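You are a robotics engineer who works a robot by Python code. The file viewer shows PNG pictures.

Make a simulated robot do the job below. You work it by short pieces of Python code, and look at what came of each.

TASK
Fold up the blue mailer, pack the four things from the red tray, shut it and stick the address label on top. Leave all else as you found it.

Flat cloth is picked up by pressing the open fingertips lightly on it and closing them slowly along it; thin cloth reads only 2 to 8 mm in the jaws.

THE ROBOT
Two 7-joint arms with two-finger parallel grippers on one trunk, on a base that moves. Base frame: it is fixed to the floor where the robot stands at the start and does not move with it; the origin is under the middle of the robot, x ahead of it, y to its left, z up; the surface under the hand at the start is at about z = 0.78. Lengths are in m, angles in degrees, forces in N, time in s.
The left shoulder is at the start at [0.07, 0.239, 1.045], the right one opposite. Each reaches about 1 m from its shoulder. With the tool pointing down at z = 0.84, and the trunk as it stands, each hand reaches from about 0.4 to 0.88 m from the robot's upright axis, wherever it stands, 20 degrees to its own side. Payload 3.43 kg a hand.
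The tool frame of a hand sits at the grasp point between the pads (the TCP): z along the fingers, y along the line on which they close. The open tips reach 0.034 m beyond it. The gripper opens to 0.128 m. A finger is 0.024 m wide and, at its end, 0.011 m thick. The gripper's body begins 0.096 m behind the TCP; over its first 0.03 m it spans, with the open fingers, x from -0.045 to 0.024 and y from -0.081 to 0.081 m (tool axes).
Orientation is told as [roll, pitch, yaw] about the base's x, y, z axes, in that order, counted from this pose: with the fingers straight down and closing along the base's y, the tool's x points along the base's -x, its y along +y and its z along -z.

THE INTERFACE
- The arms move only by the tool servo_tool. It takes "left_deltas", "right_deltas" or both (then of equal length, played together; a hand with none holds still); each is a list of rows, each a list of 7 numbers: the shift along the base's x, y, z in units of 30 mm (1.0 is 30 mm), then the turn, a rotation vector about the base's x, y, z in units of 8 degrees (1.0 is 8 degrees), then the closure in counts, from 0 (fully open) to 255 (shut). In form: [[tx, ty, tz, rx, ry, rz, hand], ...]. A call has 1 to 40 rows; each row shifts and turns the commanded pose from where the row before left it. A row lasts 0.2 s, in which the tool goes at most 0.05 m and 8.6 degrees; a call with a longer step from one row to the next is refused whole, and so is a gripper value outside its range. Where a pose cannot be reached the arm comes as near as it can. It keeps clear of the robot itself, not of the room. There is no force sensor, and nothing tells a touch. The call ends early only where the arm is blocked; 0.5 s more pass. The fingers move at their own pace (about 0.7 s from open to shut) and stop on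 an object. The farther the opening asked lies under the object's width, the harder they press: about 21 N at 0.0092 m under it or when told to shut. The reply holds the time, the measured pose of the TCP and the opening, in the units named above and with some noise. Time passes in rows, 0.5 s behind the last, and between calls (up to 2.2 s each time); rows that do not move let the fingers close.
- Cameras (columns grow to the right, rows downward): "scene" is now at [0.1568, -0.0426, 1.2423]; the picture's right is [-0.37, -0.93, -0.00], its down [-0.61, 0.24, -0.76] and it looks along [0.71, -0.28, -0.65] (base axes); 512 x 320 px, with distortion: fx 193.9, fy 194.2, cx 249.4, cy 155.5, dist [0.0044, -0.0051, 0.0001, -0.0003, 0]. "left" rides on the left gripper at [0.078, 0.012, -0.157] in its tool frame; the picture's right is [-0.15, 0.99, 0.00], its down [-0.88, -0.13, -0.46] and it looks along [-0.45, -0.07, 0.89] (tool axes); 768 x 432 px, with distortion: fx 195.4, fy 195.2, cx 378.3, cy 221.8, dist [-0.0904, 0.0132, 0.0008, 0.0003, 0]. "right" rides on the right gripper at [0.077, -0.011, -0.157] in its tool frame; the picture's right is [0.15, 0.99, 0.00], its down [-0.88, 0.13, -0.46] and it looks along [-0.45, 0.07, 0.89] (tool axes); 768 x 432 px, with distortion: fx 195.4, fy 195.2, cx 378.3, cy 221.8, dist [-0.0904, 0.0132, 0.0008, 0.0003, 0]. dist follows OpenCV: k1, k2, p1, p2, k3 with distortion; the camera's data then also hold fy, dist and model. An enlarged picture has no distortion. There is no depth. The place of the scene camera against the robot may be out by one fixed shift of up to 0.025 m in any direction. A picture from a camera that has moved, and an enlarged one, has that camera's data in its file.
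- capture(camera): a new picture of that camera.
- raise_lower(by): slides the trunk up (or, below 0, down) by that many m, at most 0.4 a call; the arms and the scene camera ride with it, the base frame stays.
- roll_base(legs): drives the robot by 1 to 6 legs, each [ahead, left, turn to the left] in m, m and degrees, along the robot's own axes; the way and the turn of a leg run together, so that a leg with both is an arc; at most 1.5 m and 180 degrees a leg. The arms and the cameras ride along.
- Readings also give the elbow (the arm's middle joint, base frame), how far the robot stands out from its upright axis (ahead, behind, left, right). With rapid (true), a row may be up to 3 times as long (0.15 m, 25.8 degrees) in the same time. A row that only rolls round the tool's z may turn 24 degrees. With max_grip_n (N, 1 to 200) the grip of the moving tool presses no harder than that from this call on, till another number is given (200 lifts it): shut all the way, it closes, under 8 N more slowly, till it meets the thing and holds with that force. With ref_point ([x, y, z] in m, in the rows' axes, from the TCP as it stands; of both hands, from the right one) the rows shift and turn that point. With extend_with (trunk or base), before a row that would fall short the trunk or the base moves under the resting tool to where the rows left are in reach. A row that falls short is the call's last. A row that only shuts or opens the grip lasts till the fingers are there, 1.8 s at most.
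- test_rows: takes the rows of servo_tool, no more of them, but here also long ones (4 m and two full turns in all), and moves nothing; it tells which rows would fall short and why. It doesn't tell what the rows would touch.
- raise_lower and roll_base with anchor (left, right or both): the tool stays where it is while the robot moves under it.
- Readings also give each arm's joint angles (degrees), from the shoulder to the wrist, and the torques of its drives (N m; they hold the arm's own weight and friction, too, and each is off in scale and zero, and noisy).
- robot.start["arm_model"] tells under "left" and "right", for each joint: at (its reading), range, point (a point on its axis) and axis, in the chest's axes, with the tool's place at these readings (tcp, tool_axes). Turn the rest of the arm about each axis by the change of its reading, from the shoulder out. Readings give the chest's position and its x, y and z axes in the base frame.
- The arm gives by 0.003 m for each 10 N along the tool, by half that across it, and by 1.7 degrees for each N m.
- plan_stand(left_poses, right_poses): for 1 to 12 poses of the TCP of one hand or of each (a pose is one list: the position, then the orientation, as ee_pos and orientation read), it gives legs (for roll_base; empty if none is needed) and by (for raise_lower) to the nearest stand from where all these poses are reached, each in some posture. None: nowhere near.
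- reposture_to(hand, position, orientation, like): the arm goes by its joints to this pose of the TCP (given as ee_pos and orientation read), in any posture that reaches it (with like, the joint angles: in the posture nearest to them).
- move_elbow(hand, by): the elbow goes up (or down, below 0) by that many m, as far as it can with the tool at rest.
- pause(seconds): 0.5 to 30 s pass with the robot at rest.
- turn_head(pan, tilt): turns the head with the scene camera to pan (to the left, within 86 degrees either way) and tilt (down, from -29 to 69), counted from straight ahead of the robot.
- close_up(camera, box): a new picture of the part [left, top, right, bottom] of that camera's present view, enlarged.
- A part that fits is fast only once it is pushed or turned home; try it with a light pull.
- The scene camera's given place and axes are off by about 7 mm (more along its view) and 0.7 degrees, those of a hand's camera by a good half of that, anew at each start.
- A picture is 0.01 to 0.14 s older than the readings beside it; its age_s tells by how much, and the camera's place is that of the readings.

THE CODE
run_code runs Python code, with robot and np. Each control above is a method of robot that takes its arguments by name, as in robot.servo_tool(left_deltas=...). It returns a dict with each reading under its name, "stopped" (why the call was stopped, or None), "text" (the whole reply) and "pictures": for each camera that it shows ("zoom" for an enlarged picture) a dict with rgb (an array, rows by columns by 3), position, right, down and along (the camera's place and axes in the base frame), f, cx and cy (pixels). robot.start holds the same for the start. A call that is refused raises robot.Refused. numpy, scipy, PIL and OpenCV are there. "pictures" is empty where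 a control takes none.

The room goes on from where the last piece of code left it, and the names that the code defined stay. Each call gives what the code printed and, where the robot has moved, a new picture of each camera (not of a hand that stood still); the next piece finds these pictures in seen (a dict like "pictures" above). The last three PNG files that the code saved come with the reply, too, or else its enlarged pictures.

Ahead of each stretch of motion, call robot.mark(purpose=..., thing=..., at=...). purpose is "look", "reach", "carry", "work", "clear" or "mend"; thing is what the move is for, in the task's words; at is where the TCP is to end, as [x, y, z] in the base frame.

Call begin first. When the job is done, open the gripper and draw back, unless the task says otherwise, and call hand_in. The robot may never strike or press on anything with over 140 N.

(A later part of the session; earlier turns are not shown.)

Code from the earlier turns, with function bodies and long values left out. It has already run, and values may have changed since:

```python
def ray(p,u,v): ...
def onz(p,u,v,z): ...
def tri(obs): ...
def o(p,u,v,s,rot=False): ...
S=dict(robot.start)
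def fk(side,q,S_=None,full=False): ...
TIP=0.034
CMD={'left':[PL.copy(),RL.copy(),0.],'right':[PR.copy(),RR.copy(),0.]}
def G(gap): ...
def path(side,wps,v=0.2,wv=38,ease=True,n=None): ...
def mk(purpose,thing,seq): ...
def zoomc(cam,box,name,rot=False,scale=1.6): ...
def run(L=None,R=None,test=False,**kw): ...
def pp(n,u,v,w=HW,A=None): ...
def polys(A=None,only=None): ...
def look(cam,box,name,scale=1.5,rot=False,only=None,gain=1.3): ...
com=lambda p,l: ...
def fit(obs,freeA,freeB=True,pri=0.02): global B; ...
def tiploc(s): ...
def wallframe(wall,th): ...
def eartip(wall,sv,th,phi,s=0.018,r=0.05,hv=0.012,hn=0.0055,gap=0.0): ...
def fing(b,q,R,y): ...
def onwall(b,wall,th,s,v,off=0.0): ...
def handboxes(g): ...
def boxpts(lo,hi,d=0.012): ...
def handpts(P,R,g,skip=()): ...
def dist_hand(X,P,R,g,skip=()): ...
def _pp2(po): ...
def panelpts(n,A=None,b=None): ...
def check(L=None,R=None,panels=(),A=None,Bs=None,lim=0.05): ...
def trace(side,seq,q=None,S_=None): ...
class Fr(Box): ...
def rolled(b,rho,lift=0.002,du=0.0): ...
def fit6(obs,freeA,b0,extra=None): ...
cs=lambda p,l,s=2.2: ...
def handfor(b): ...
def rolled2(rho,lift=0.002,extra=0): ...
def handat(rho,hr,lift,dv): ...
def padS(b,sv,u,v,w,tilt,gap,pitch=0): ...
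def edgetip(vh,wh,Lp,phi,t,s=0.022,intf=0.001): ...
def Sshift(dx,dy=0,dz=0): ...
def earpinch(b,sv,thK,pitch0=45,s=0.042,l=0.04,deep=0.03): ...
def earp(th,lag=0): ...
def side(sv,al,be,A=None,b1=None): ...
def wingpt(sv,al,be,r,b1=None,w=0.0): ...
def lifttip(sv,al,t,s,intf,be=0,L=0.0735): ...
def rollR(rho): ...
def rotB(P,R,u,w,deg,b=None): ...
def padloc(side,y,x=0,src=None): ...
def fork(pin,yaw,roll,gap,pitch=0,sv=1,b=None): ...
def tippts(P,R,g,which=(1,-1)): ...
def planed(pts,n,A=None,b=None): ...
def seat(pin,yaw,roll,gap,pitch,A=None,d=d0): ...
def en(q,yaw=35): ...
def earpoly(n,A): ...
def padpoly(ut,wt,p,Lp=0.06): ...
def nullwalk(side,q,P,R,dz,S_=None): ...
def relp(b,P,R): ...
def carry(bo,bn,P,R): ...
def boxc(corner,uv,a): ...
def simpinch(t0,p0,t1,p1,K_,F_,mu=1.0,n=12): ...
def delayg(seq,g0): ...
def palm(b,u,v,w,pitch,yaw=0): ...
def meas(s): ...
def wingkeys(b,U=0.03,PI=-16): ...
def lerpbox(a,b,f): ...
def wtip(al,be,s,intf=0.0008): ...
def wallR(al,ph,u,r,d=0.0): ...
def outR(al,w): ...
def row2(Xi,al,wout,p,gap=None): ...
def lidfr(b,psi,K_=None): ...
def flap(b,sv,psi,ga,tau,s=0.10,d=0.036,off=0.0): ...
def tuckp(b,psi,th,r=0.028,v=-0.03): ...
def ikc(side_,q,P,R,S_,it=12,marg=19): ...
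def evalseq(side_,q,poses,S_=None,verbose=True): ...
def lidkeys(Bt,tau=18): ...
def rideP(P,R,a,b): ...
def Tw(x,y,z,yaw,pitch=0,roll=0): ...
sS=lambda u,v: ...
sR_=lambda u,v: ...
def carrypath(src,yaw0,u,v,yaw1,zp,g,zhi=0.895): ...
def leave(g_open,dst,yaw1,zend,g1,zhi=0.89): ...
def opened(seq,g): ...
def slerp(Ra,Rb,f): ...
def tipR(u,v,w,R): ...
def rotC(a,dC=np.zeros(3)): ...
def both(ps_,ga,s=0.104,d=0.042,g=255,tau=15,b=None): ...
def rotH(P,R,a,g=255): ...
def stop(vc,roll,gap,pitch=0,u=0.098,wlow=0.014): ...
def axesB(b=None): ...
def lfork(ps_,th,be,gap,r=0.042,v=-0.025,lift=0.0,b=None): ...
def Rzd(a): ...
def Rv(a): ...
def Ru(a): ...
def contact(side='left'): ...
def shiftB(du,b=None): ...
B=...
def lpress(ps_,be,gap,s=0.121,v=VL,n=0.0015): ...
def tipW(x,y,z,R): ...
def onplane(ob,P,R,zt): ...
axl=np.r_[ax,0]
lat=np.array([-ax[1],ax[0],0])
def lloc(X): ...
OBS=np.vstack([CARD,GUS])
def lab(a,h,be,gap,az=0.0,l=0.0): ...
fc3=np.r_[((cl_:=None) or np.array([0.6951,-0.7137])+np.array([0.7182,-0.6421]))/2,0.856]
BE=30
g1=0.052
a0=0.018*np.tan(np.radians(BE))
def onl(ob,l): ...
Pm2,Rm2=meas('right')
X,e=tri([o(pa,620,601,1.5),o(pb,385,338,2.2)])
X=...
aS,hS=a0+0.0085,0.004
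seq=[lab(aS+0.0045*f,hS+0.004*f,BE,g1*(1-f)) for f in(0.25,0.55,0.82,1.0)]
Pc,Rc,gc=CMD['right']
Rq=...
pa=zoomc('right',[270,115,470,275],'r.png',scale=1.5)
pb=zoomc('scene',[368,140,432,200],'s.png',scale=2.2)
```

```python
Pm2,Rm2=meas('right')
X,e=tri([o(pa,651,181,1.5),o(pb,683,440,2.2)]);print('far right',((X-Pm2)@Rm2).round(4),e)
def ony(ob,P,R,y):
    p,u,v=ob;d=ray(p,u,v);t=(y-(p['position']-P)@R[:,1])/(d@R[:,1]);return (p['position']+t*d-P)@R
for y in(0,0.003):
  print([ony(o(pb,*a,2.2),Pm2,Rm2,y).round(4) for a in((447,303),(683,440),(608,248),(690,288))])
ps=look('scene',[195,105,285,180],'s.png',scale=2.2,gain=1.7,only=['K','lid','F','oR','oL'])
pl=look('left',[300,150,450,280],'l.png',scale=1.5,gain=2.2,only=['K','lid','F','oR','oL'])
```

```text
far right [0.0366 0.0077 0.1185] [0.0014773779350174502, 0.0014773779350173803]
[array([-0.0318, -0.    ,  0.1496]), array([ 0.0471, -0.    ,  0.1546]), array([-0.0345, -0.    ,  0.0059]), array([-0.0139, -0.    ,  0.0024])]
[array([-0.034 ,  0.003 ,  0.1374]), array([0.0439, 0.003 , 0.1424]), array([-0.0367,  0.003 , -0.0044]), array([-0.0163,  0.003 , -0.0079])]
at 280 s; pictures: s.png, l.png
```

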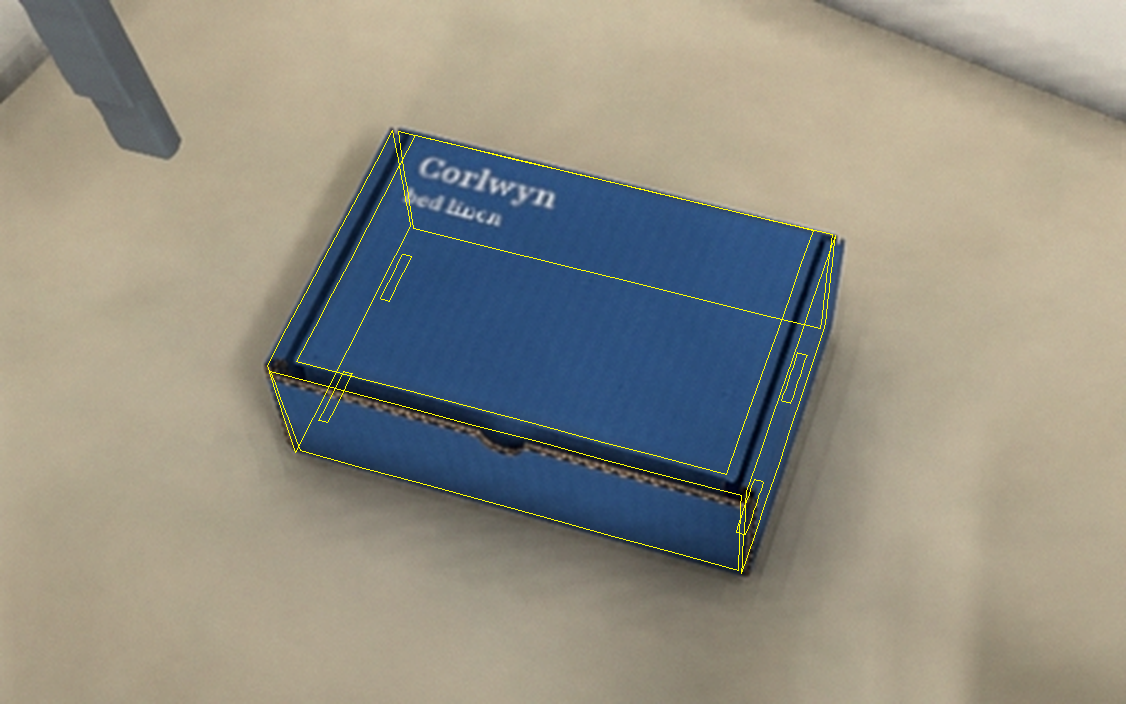

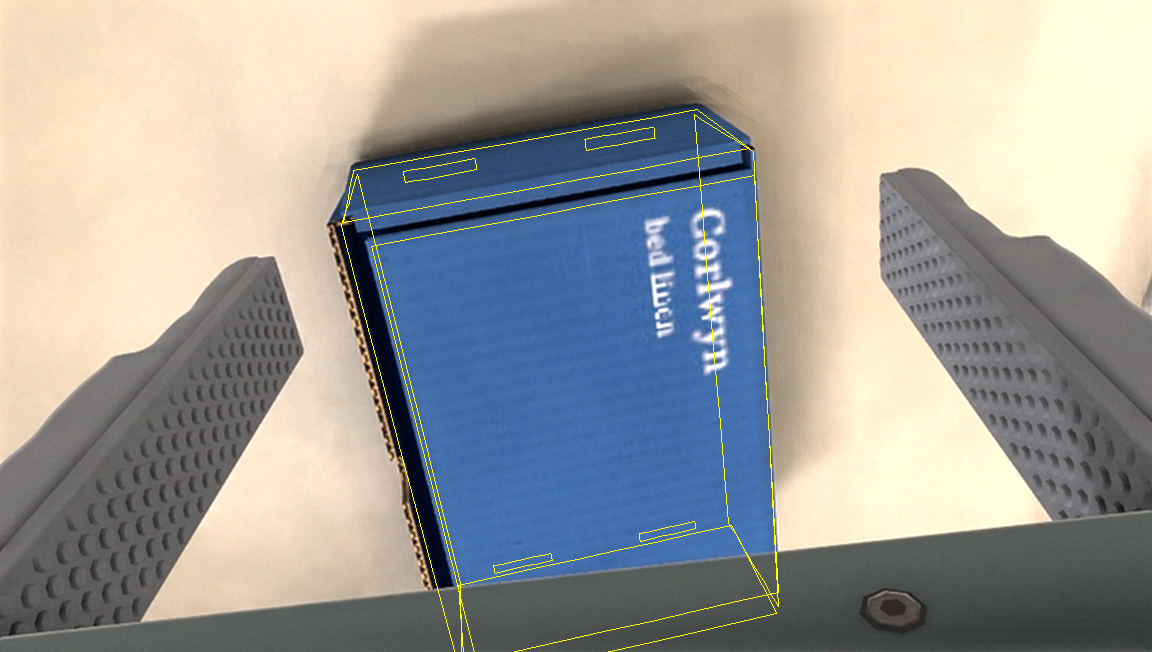

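```python
eu,ev,ew=axesB();VB=-0.018
def rl(u,w,be,gap=0.0,v=VB):
    """right hand over the box; lower/front finger's inner tip edge at (u,v,w)"""
    b=np.radians(be);z=eu*np.sin(b)-ew*np.cos(b);e=eu*np.cos(b)+ew*np.sin(b);x=-ev;R=np.array([x,np.cross(z,x),z]).T
    return B.P(u,v,w)+e*gap/2-z*TIP,R,G(gap)
Pc,Rc,gc=CMD['right'];qR0=np.array(S['right_joint angles'])
for be in(50,55,60):
    Pe,Re,_=rl(-0.008,0.076+0.068,be)
    wr=[(*tipW(0.755,-0.55,0.975,slerp(Rc,rl(0,0,30)[1],0.3)),255),(*tipW(0.755,-0.33,0.975,slerp(Rc,rl(0,0,33)[1],0.8)),255),(*tipR(0.005,-0.10,0.17,rl(0,0,be-10)[1]),255),(Pe,Re,255)]
    Rq=path('right',wr,v=0.2,wv=35)
    print(be,len(Rq),min(round(float(dist_hand(OBS,*r_)[0]),3) for r_ in Rq),dist_hand(handpts(*CMD['left']),*Rq[-1]))
    evalseq('right',qR0,[w[:2] for w in wr]+[rl(-0.022,0.088,be)[:2],rl(-0.065,0.095,be,0.015)[:2],rl(0.005,0.076,0)[:2]])
    run(None,Rq+[rl(-0.015,0.115,be),rl(-0.022,0.088,be)],test=True)
```

```text
50 17 0.062 (np.float64(0.09696740444740252), 'flange')
   r [  84   64 -113  126   39  -75   17] elb [ 0.57 -0.83  1.34] wr [ 0.62 -0.53  1.21] clr [ 0.82  0.15 17.64 -0.  ] hand wall 0.19 tab 0.18
   r [  82   36 -110  117   41  -82   22] elb [ 0.66 -0.65  1.32] wr [ 0.61 -0.33  1.2 ] clr [ 0.63  0.14 18.79 -0.  ] hand wall 0.21 tab 0.18
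   r [  77   11 -110  102   35  -89   27] elb [ 0.65 -0.46  1.27] wr [ 0.54 -0.17  1.16] clr [ 0.47  0.13 26.48 -0.  ] hand wall 0.27 tab 0.15
   r [  72   -2 -114   89   27  -92   32] elb [ 0.61 -0.37  1.24] wr [ 0.49 -0.09  1.1 ] clr [ 0.4   0.13 20.85 -0.  ] hand wall 0.30 tab 0.12
   r [  67   -4 -117   84   23  -90   34] elb [ 0.59 -0.37  1.2 ] wr [ 0.47 -0.09  1.04] clr [ 0.4   0.09 19.01 -0.  ] hand wall 0.31 tab 0.07
   r [  67   -5 -116   90   23  -96   36] elb [ 0.59 -0.36  1.2 ] wr [ 0.44 -0.09  1.06] clr [ 0.41  0.1  18.16 -0.  ] hand wall 0.35 tab 0.08
   r [ 70  -2 -96  53  77 -74 -18] elb [ 0.61 -0.37  1.23] wr [ 0.71 -0.07  1.13] clr [ 0.35  0.12 21.3  -0.  ] hand wall 0.22 tab 0.08
 pred right [  67.   -4. -117.   85.   23.  -90.   34.] elb [ 0.59 -0.37  1.2 ] min wall,card [0.399 0.093] err 0.0
19 rows: every row is in reach
55 17 0.06 (np.float64(0.10100126673998157), 'body')
   r [  84   64 -113  126   39  -75   17] elb [ 0.57 -0.83  1.34] wr [ 0.62 -0.53  1.21] clr [ 0.82  0.15 17.64 -0.  ] hand wall 0.19 tab 0.18
   r [  82   36 -110  117   41  -82   22] elb [ 0.66 -0.65  1.32] wr [ 0.61 -0.33  1.2 ] clr [ 0.63  0.14 18.79 -0.  ] hand wall 0.21 tab 0.18
   r [  76   10 -111  103   30  -92   30] elb [ 0.65 -0.46  1.26] wr [ 0.52 -0.17  1.14] clr [ 0.47  0.13 23.3  -0.  ] hand wall 0.27 tab 0.15
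   r [  71   -3 -116   89   22  -95   34] elb [ 0.6  -0.37  1.22] wr [ 0.47 -0.09  1.08] clr [ 0.4   0.12 19.7  -0.  ] hand wall 0.30 tab 0.12
   r [  66   -5 -119   83   18  -92   36] elb [ 0.58 -0.36  1.19] wr [ 0.46 -0.09  1.02] clr [ 0.4   0.08 17.83 -0.  ] hand wall 0.31 tab 0.07
   r [  66   -6 -118   88   19  -99   37] elb [ 0.58 -0.35  1.19] wr [ 0.42 -0.1   1.04] clr [ 0.41  0.09 16.31 -0.  ] hand wall 0.35 tab 0.08
   r [ 70  -2 -95  53  76 -74 -18] elb [ 0.61 -0.37  1.23] wr [ 0.71 -0.07  1.13] clr [ 0.35  0.11 21.32 -0.  ] hand wall 0.22 tab 0.08
 pred right [  66.   -5. -119.   84.   18.  -93.   36.] elb [ 0.58 -0.36  1.19] min wall,card [0.402 0.084] err 0.0
19 rows: every row is in reach
60 17 0.059 (np.float64(0.1048574279164518), 'body')
   r [  84   64 -113  126   39  -75   17] elb [ 0.57 -0.83  1.34] wr [ 0.62 -0.53  1.21] clr [ 0.82  0.15 17.64 -0.  ] hand wall 0.19 tab 0.18
   r [  82   36 -110  117   41  -82   22] elb [ 0.66 -0.65  1.32] wr [ 0.61 -0.33  1.2 ] clr [ 0.63  0.14 18.79 -0.  ] hand wall 0.21 tab 0.18
   r [  75    9 -114  103   25  -95   32] elb [ 0.65 -0.45  1.25] wr [ 0.51 -0.17  1.12] clr [ 0.47  0.12 20.08 -0.  ] hand wall 0.27 tab 0.15
   r [  70   -5 -118   88   17  -98   35] elb [ 0.59 -0.36  1.21] wr [ 0.46 -0.09  1.06] clr [ 0.4   0.11 17.17 -0.  ] hand wall 0.30 tab 0.12
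   r [  64   -6 -121   81   14  -95   37] elb [ 0.57 -0.35  1.18] wr [ 0.45 -0.09  1.  ] clr [ 0.4   0.08 16.56 -0.  ] hand wall 0.32 tab 0.07
   r [  64   -7 -120   87   14 -102   39] elb [ 0.57 -0.35  1.18] wr [ 0.41 -0.1   1.02] clr [ 0.41  0.08 13.46 -0.  ] hand wall 0.35 tab 0.08
   r [ 69  -2 -95  53  76 -75 -18] elb [ 0.61 -0.38  1.22] wr [ 0.71 -0.07  1.13] clr [ 0.35  0.1  21.34 -0.  ] hand wall 0.22 tab 0.08
 pred right [  64.   -6. -121.   82.   14.  -96.   37.] elb [ 0.57 -0.36  1.18] min wall,card [0.404 0.075] err 0.0
19 rows: every row is in reach
at 280 s; pictures: scene
```

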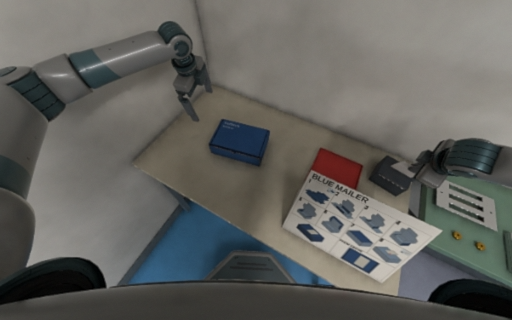

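```python
BE=60
Pe,Re,_=rl(-0.006,0.148,BE)
wr[-1]=(Pe,Re,255)
Rq=path('right',wr,v=0.2,wv=35)
mk('carry','address label',Rq);r=run(None,Rq)
pa=look('right',[250,60,520,280],'r.png',scale=1.5,gain=1.5,only=['lid'])
ps=look('scene',[195,105,285,180],'s.png',scale=2.2,gain=1.4,only=['lid'])
pl=look('left',[300,150,450,280],'l.png',scale=1.5,gain=1.5,only=['lid'])
```

```text
right at [0.6667, -0.069, 0.9441] dev mm [ 0.8  1.6 -1.9] rot [ 0.1 -0.1  0.1] gap 0.0006 q [71, -5, -119, 89, 19, -98, 36] elb [ 0.6  -0.36  1.22]
at 285 s; pictures: scene, right, r.png, s.png, l.png
```

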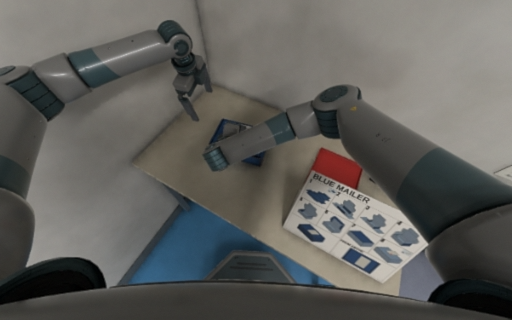

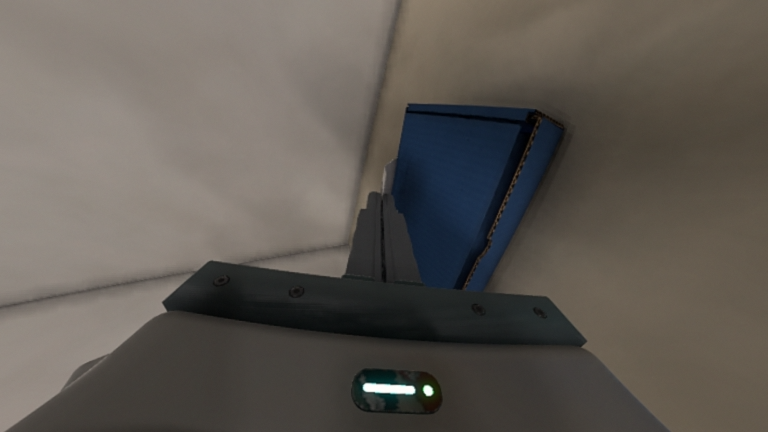

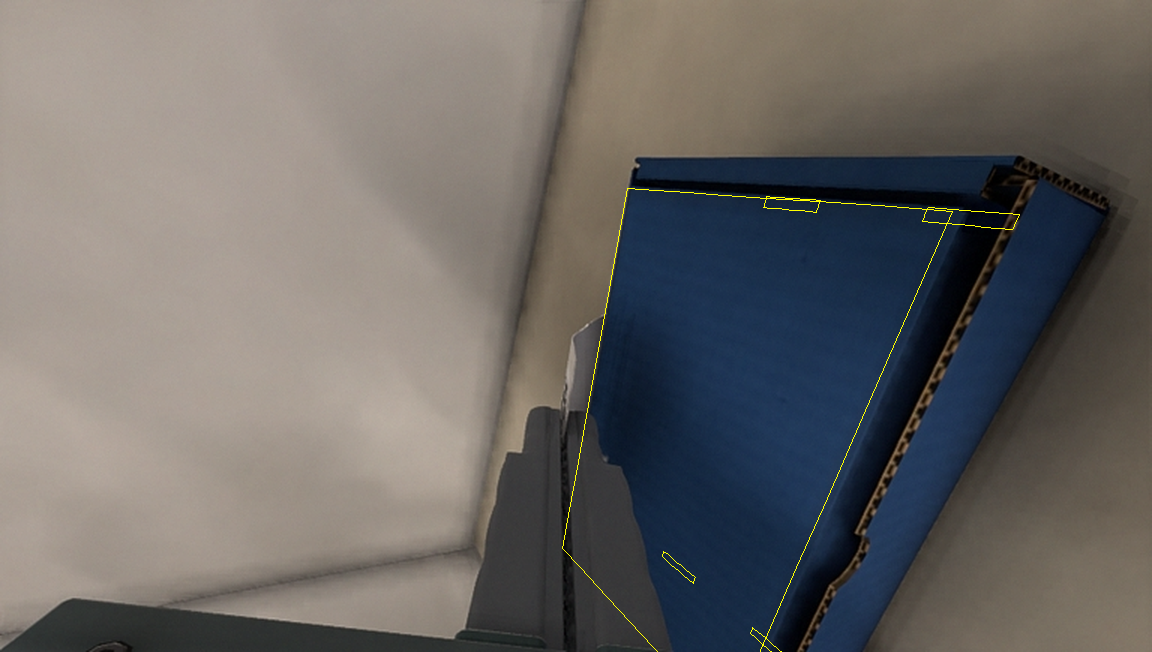

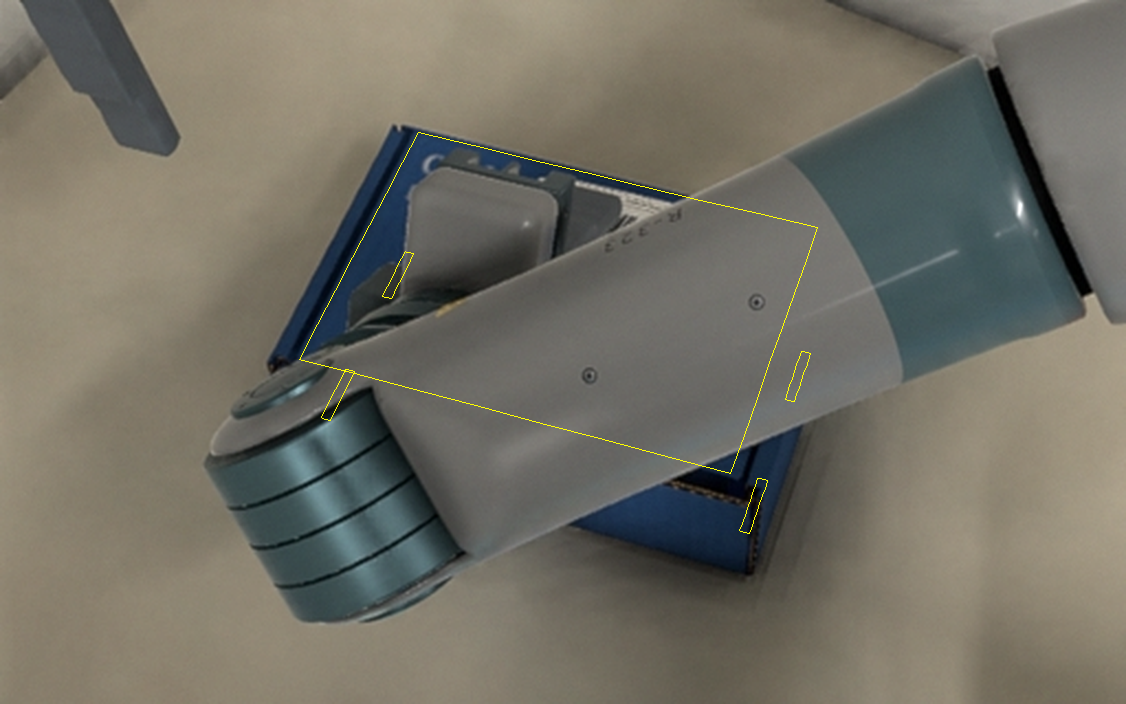

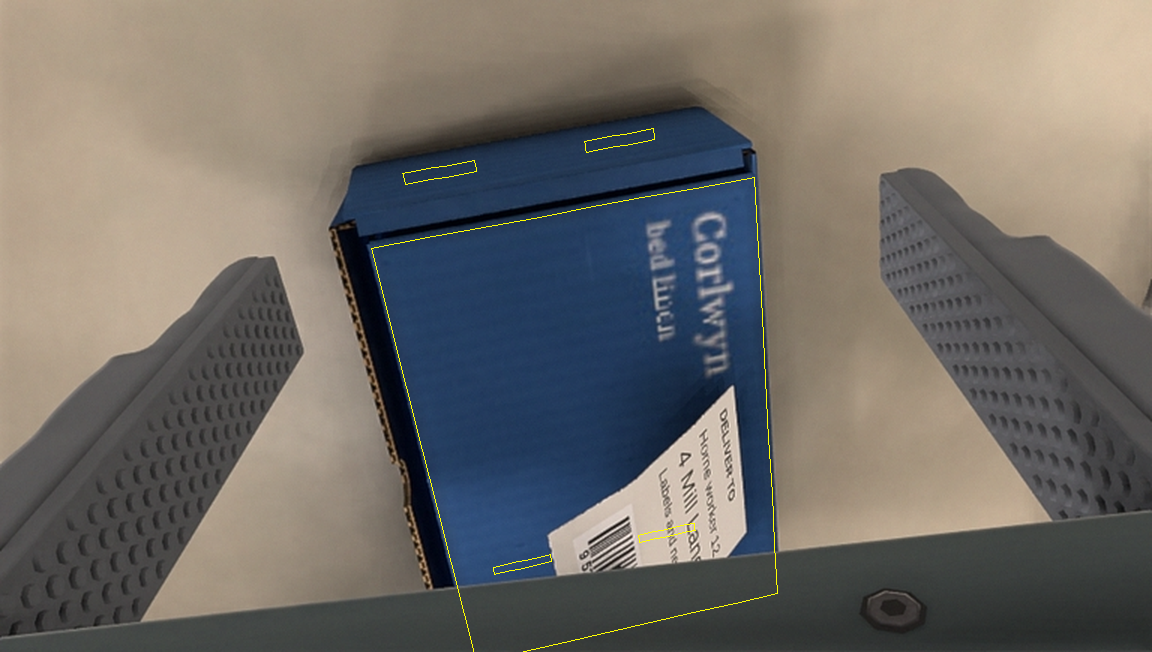

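```python
X,e=tri([o(pa,603,317,1.5),o(pl,746,532,1.5)]);print('far right',B.loc(X).round(4),e)
for a in((733,386),(746,532)):
    for w in(0.076,0.082,0.088): print(a,B.loc(onz(*o(pl,*a,1.5),B.P(0,0,w)[2])).round(4))
def onv(ob,v):
    p,u_,v_=ob;d=ray(p,u_,v_);t=((B.P(0,v,0)-p['position'])@ev)/(d@ev);return B.loc(p['position']+t*d).round(4)
for a in((733,386),(690,428),(630,487),(550,531)): print(onv(o(pl,*a,1.5),VB+0.038))
print(tiploc('right'))
```

```text
far right [ 0.0605 -0.0495  0.0907] [0.0013938903436879996, 0.0013938903436882576]
(733, 386) [0.0646 0.0162 0.076 ]
(733, 386) [0.0629 0.0198 0.082 ]
(733, 386) [0.0612 0.0233 0.088 ]
(746, 532) [ 0.0656 -0.0629  0.076 ]
(746, 532) [ 0.0639 -0.058   0.082 ]
(746, 532) [ 0.0623 -0.0532  0.088 ]
[0.0628 0.02   0.0824]
[0.0369 0.02   0.1079]
[0.0057 0.02   0.1388]
[-0.0263  0.02    0.1545]
[-0.006 -0.018  0.148]
at 285 s; pictures: none, as the robot has not moved
```

```python
pts_=[(-0.006,0.143),(-0.0075,0.135),(-0.0145,0.124),(-0.021,0.111),(-0.0255,0.099),(-0.0275,0.090),(-0.028,0.0865)]
Rq=[(*rl(u,w,BE)[:2],255) for u,w in pts_]
if run(None,Rq,test=True):
    mk('carry','address label',Rq);r=run(None,Rq)
pa=look('right',[300,100,480,250],'r.png',scale=1.5,gain=1.5,only=['lid'])
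ps=look('scene',[215,115,275,165],'s.png',scale=2.2,gain=1.4,only=['lid'])
pl=look('left',[320,190,440,280],'l.png',scale=1.5,gain=1.5,only=['lid'])
```

```text
pred right [  65.   -7. -122.   83.   15.  -97.   39.] elb [ 0.57 -0.35  1.18] min wall,card [0.402 0.081] err 0.0
7 rows: every row is in reach
right at [0.6448, -0.072, 0.8846] dev mm [0.8 0.8 0.1] rot [-0.1 -0.3 -0. ] gap 0.0006 q [65, -7, -122, 83, 15, -96, 39] elb [ 0.57 -0.35  1.18]
at 286 s; pictures: scene, right, r.png, s.png, l.png
```

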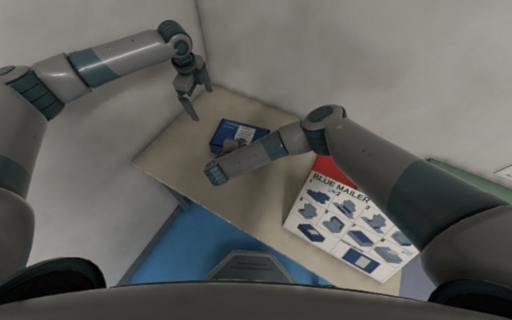

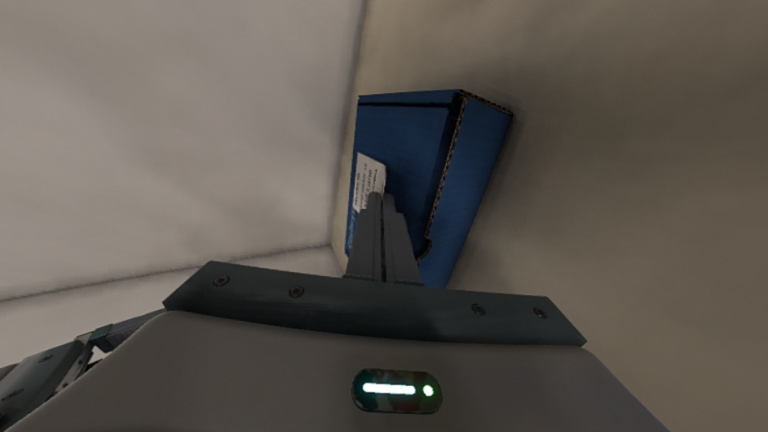

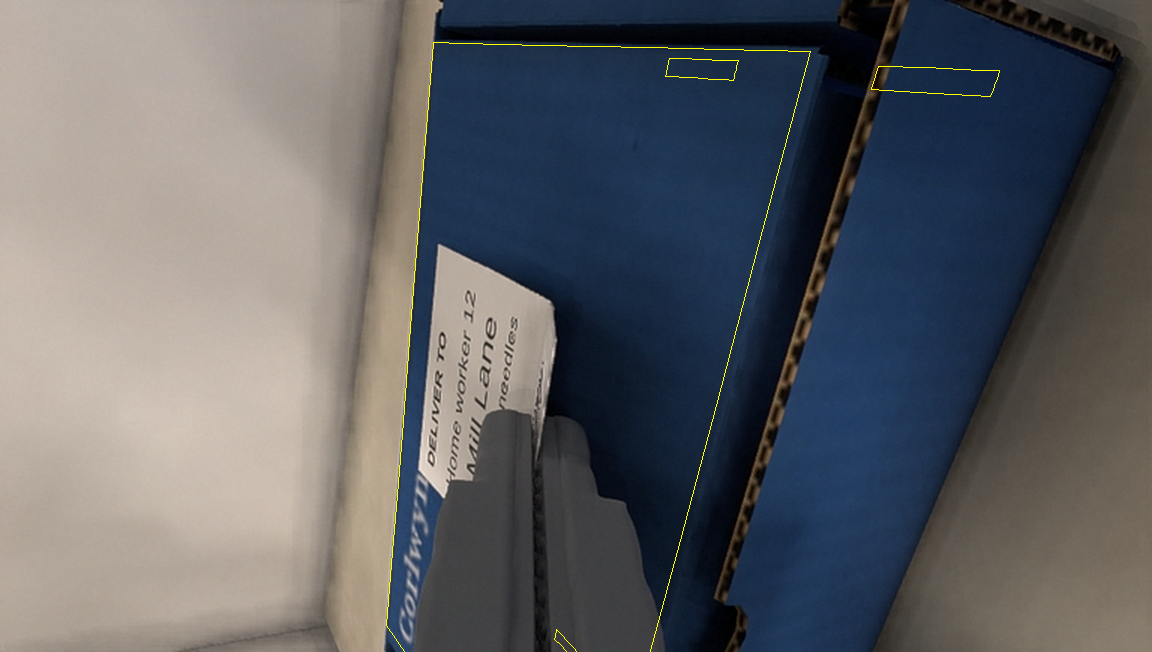

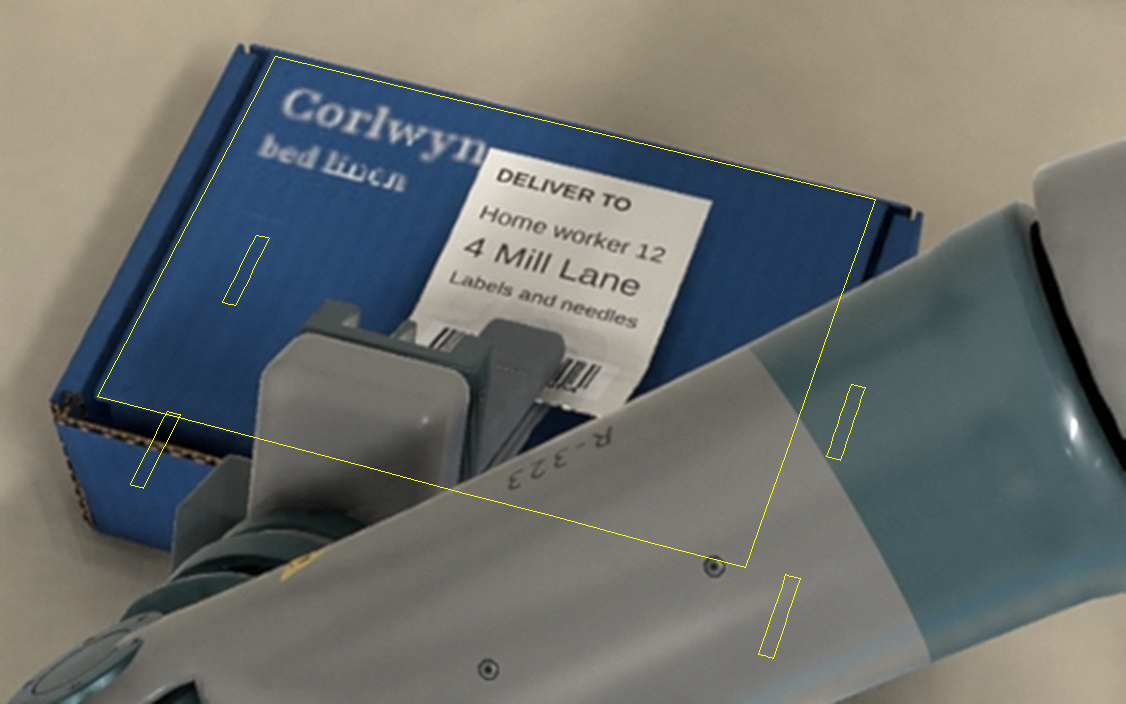

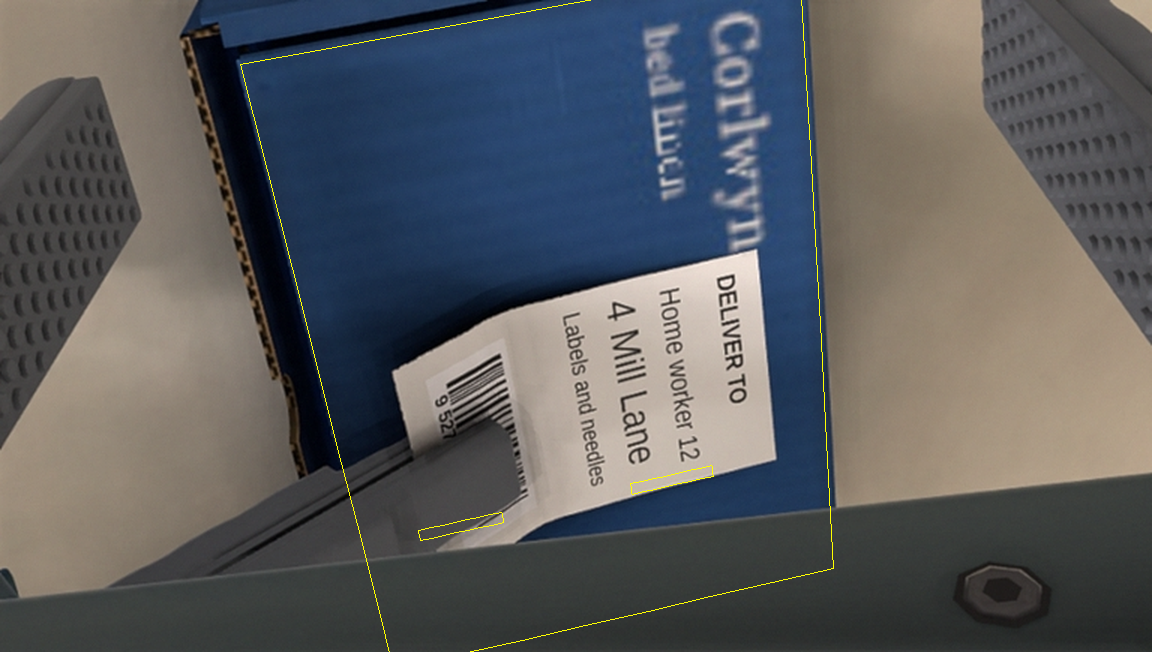

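```python
seq=[rl(-0.028,0.0865,BE,0.008),rl(-0.028,0.0865,BE,0.018),rl(-0.034,0.0865,BE,0.018),rl(-0.046,0.0865,BE,0.018),rl(-0.058,0.087,BE,0.018),rl(-0.066,0.089,BE,0.018)]
Rq=delayg(seq,255)[:-1]
if run(None,Rq,test=True):
    mk('clear','address label',Rq);r=run(None,Rq)
pa=look('right',[300,100,480,250],'r.png',scale=1.5,gain=1.5,only=['lid'])
ps=look('scene',[215,115,275,165],'s.png',scale=2.2,gain=1.4,only=['lid'])
pl=look('left',[320,190,440,280],'l.png',scale=1.5,gain=1.5,only=['lid'])
```

```text
pred right [  65.   -8. -122.   88.   16. -102.   41.] elb [ 0.57 -0.34  1.18] min wall,card [0.405 0.083] err 0.0
6 rows: every row is in reach
right at [0.6117, -0.0776, 0.8953] dev mm [ 1.  -1.4  0.5] rot [ 0.  -0.1 -0. ] gap 0.0182 q [64, -7, -122, 88, 15, -102, 40] elb [ 0.57 -0.35  1.18]
at 288 s; pictures: scene, right, r.png, s.png, l.png
```

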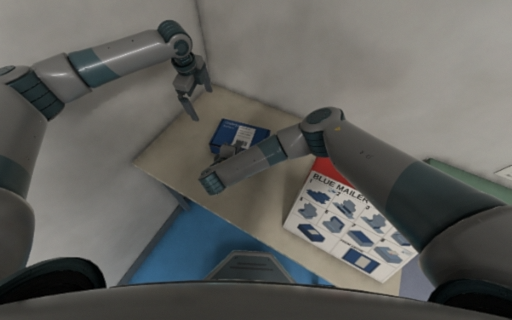

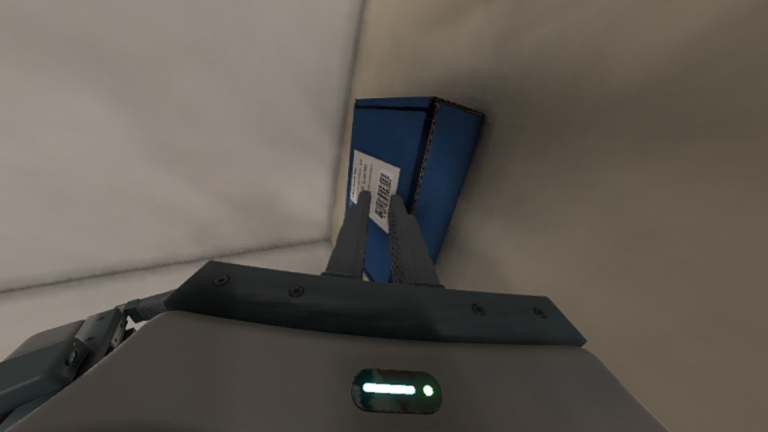

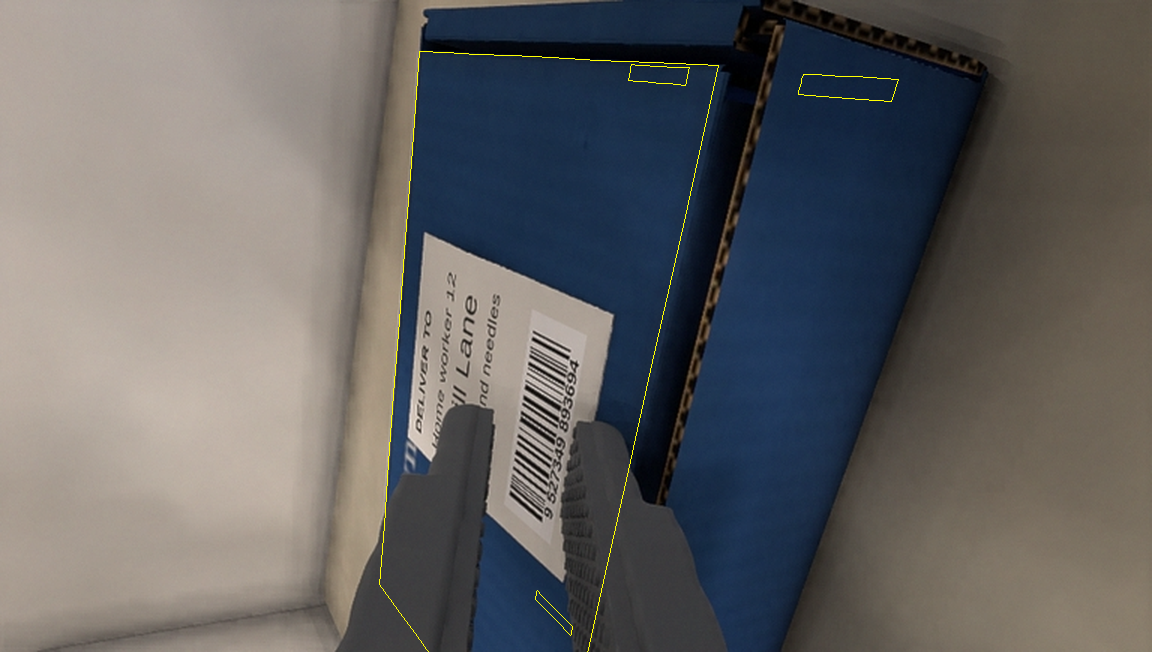

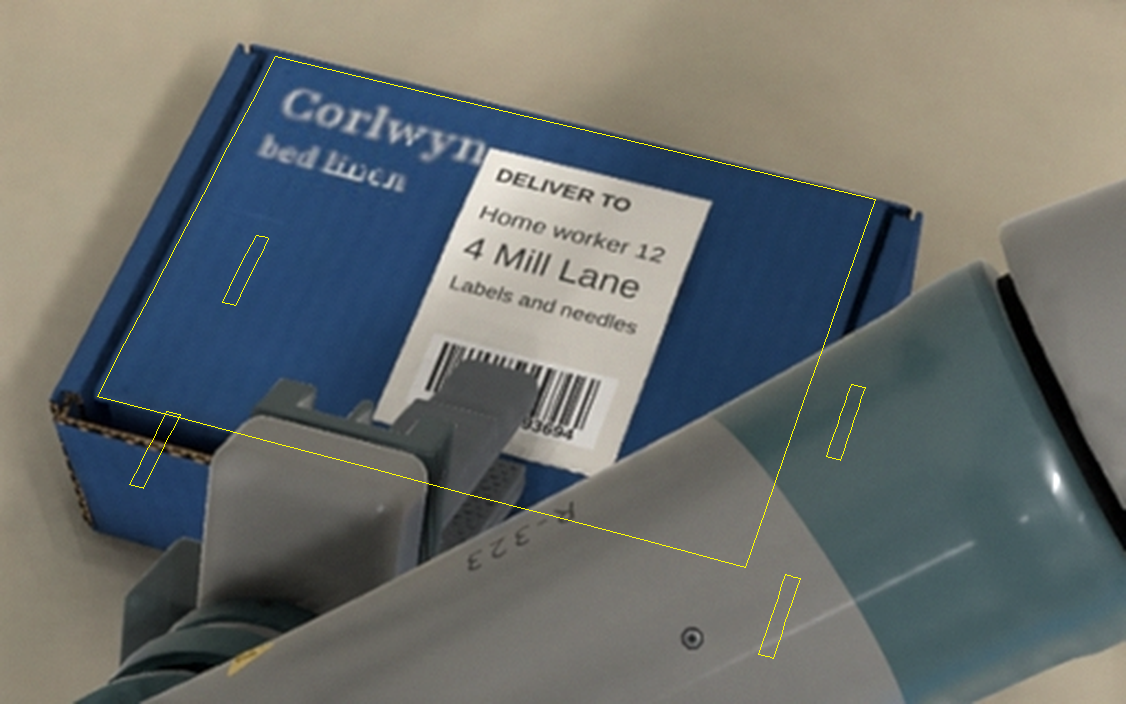

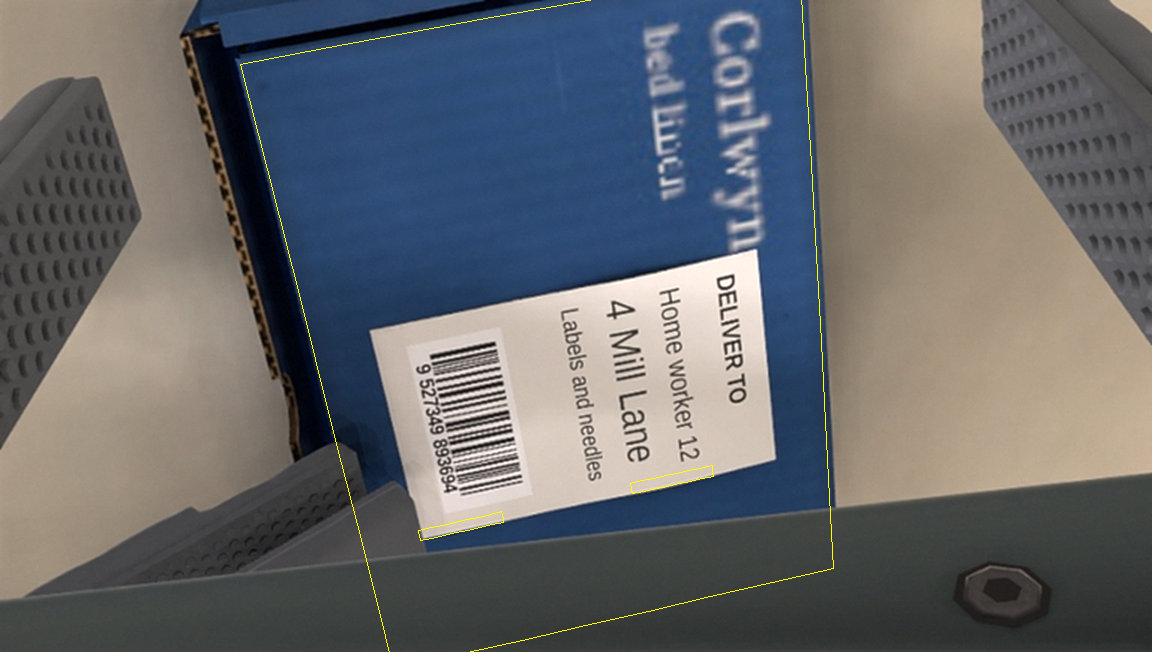

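```python
for n,ob in(('far R',[o(pa,425,232,1.5),o(pl,775,460,1.5),o(ps,712,201,2.2)]),('near R',[o(pa,613,315,1.5),o(pl,424,538,1.5),o(ps,611,476,2.2)]),('far L',[o(pa,408,441,1.5),o(pl,757,251,1.5),o(ps,490,149,2.2)]),('near L',[o(pa,566,580,1.5),o(pl,371,330,1.5)])):
    X,e=tri(ob);print(n,B.loc(X).round(4),np.round(e,4))
    X,e=tri(ob[:2]);print('   hands only',B.loc(X).round(4))
```

```text
far R [ 0.0616 -0.0535  0.0756] [0.0026 0.001  0.0018]
   hands only [ 0.0609 -0.0523  0.0764]
near R [-0.052  -0.0548  0.0748] [0.0032 0.0008 0.0026]
   hands only [-0.0525 -0.053   0.0759]
far L [0.06   0.0236 0.0766] [0.0035 0.0015 0.0023]
   hands only [0.0594 0.025  0.0774]
near L [-0.0542  0.0227  0.0753] [0.0014 0.0014]
   hands only [-0.0542  0.0227  0.0753]
at 288 s; pictures: none, as the robot has not moved
```

```python
UC,VC=0.004,-0.0147
def rp(w,gap,v=VC,be=0.0,u=UC):
    R=rl(0,0,be)[1];return B.P(u,v,w)-R[:,2]*TIP,R,G(gap)
wr=[rp(0.108,0.012,VC,42,-0.05),rp(0.102,0.006,VC,14,-0.012),rp(0.088,0.004,VC,0)]
Ra=path('right',wr,v=0.15,wv=38)+[rp(0.079,0.004),rp(0.0745,0.004),rp(0.0727,0.004)]
Rb=[rp(0.0727,g) for g in(0.016,0.032,0.048,0.064,0.078,0.088)]
check(None,Ra+Rb,lim=0.1)
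ok=run(None,Ra+Rb+[rp(0.082,0.05,VC+0.012),rp(0.0727,0.004,VC+0.025)],test=True)
if ok:
    mk('work','address label',Ra);r=run(None,Ra);print(tiploc('right'),B.loc(meas('right')[0]+meas('right')[1][:,2]*TIP),S['right_joint torques'])
pa=look('right',[290,110,480,270],'r.png',scale=1.5,gain=1.5,only=['lid'])
ps=look('scene',[205,110,280,175],'s.png',scale=2.2,gain=1.4,only=['lid'])
pl=look('left',[320,190,440,280],'l.png',scale=1.5,gain=1.5,only=['lid'])
```

```text
{'L-R': (0.074, 8, 'flange'), 'R-table(body)': (0.097, 0, '')}
 pred right [ 69.  -6. -93.  47.  75. -75. -20.] elb [ 0.59 -0.34  1.22] min wall,card [0.325 0.087] err 0.0
20 rows: every row is in reach
right at [0.7037, -0.0629, 0.8906] dev mm [-1.1  0.5  2.9] rot [-0.1 -0.2  0.1] gap 0.0039 q [69, -1, -92, 55, 73, -76, -17] elb [ 0.6  -0.38  1.22]
[ 0.004  -0.0147  0.0727] [ 0.00304271 -0.01410413  0.07560026] [17.71, -2.37, 7.14, 1.56, -0.16, 0.37, -0.02]
at 291 s; pictures: scene, right, r.png, s.png, l.png
```

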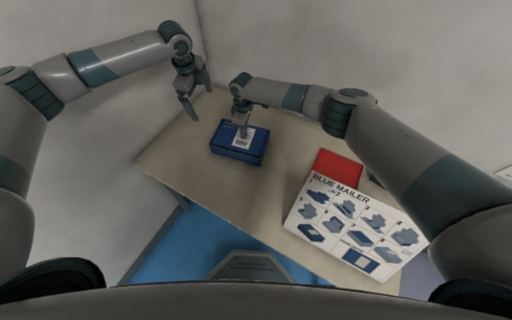

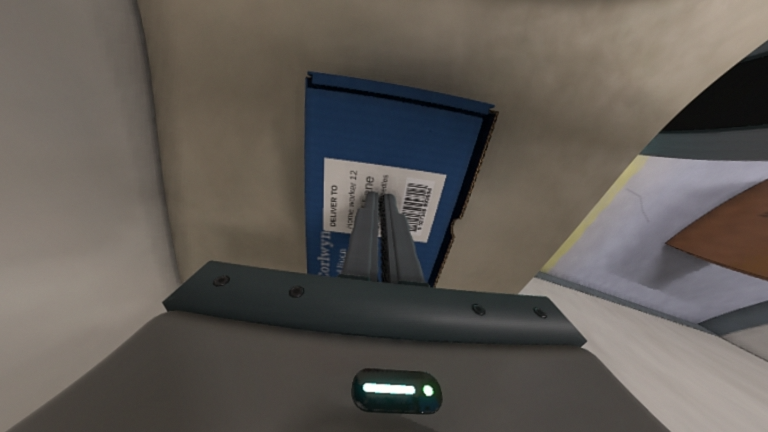

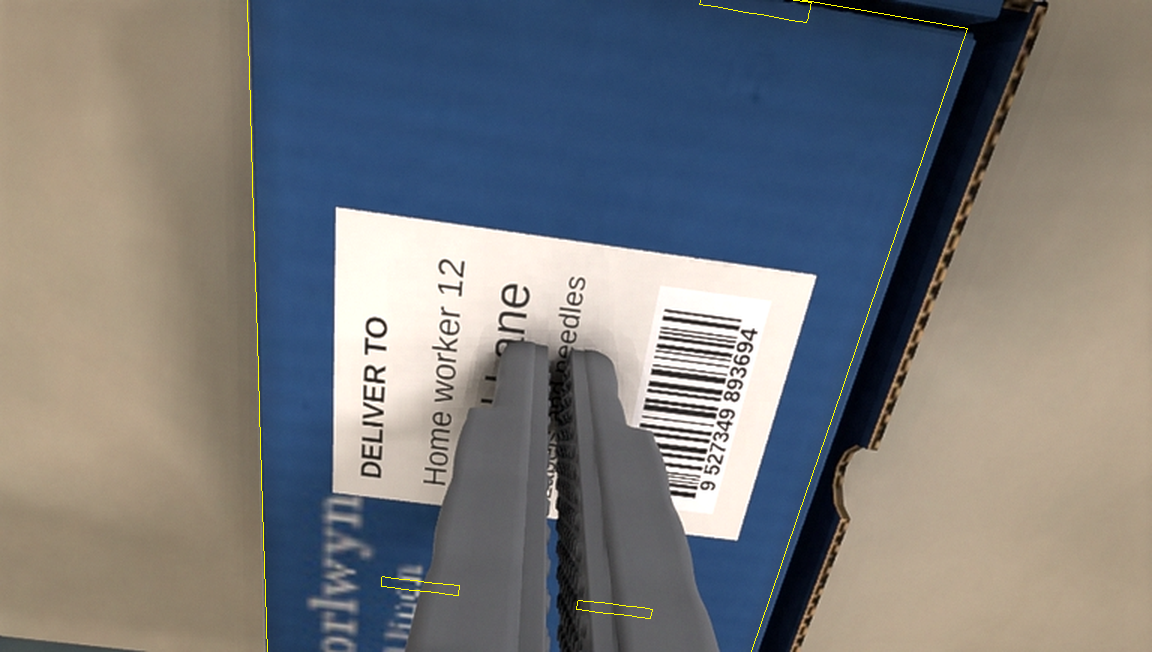

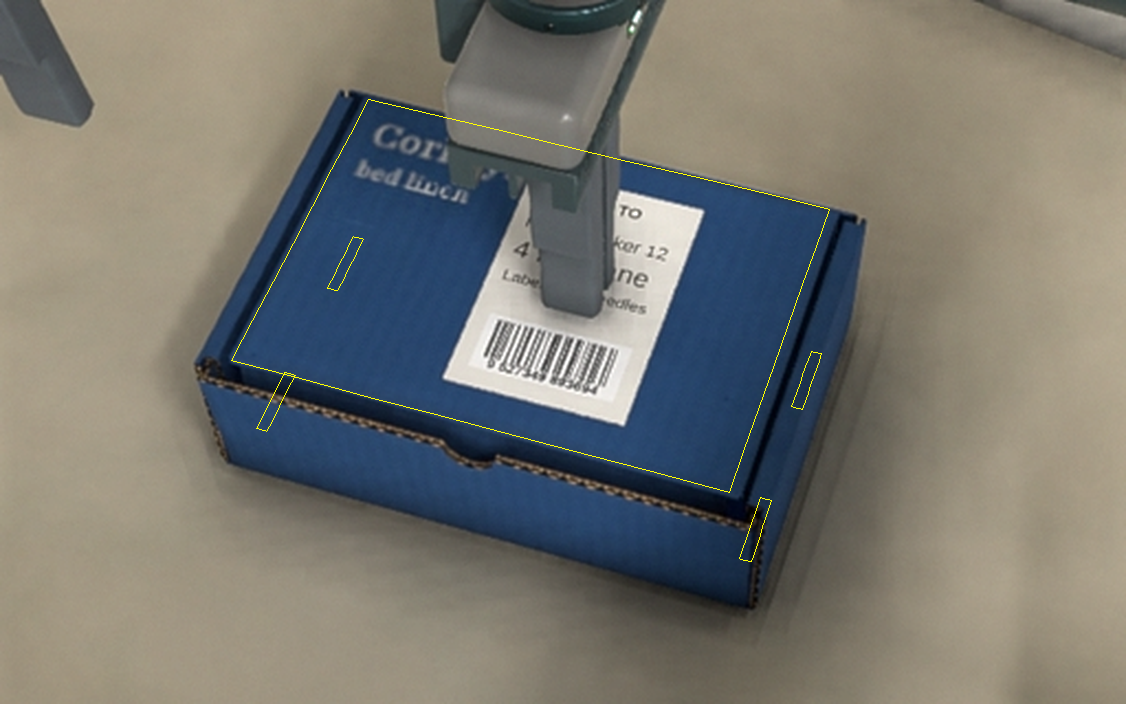

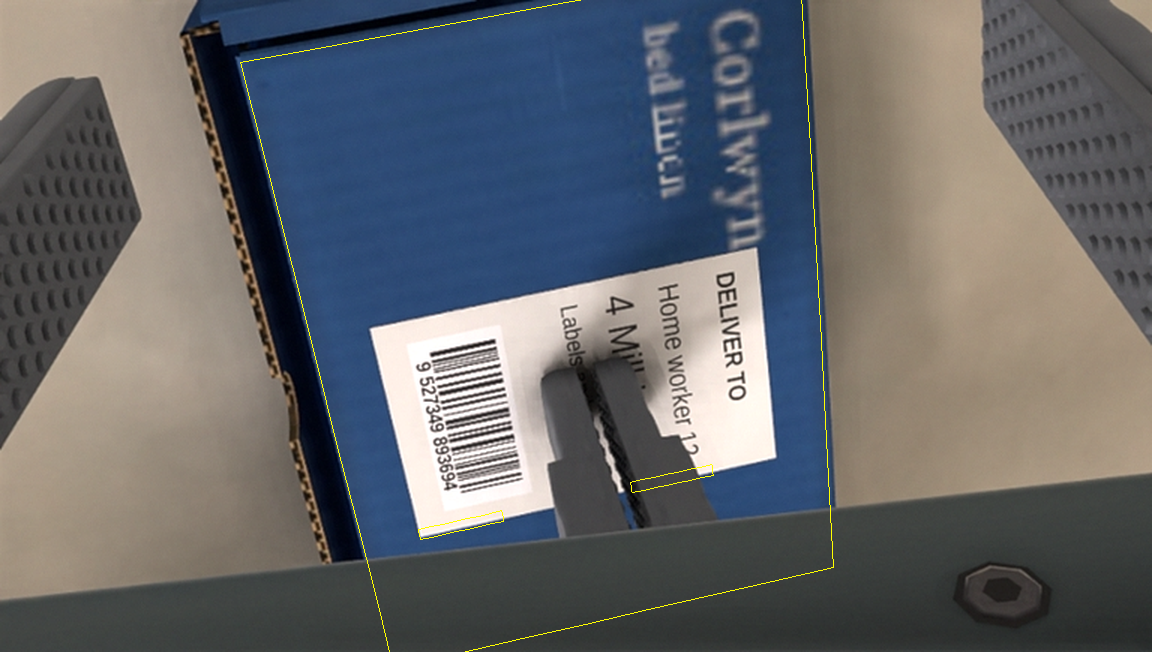

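```python
tq0=np.array(S['right_joint torques'])
mk('work','address label',Rb);r=run(None,Rb);tq1=np.array(S['right_joint torques']);print(tq1)
pl=look('left',[320,190,440,280],'l.png',scale=1.5,gain=1.2,only=['lid'])
Rc_=[rp(0.079,0.088),rp(0.085,0.088,VC+0.006),rp(0.086,0.045,VC+0.018),rp(0.084,0.004,VC+0.024)]
mk('work','address label',Rc_);r=run(None,Rc_);tq2=np.array(S['right_joint torques']);print(tq2)
q=np.array(S['right_joint angles']);p_,Rt_,pts,axs=fk('right',q,S,True);Jz=np.cross(axs,p_-pts)[:,2]
for t in(tq0,tq1): print('Fz est',(Jz[:4]@(tq2-t)[:4])/(Jz[:4]@Jz[:4]),((tq2-t)/Jz).round(1),Jz.round(2))
pa=look('right',[290,110,480,270],'r.png',scale=1.5,gain=1.2,only=['lid'])
ps=look('scene',[205,110,280,175],'s.png',scale=2.2,gain=1.2,only=['lid'])
```

```text
right at [0.7045, -0.0635, 0.889] dev mm [-0.3 -0.1  1.3] rot [-0.  -0.5  0.1] gap 0.0881 q [69, -1, -93, 55, 73, -76, -17] elb [ 0.61 -0.38  1.22]
[17.98 -1.53  6.54  2.59  0.12 -0.15  0.09]
right at [0.703, -0.0388, 0.8992] dev mm [0.6 0.8 0.2] rot [-0.2 -0.2  0.2] gap 0.0047 q [69, -5, -92, 50, 73, -77, -18] elb [ 0.59 -0.36  1.22]
[19.34 -2.66  7.17  2.22 -0.04  0.01  0.03]
Fz est 2.421914592629273 [      2.7       2.6       0.1       7.9     -58.1     487.4 -184143.8] [ 0.6  -0.11  0.25  0.08 -0.   -0.   -0.  ]
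Fz est 2.415373315085872 [     2.3     10.       2.5     -4.4     77.5   -216.6 220972.6] [ 0.6  -0.11  0.25  0.08 -0.   -0.   -0.  ]
at 294 s; pictures: scene, right, l.png, r.png, s.png
```

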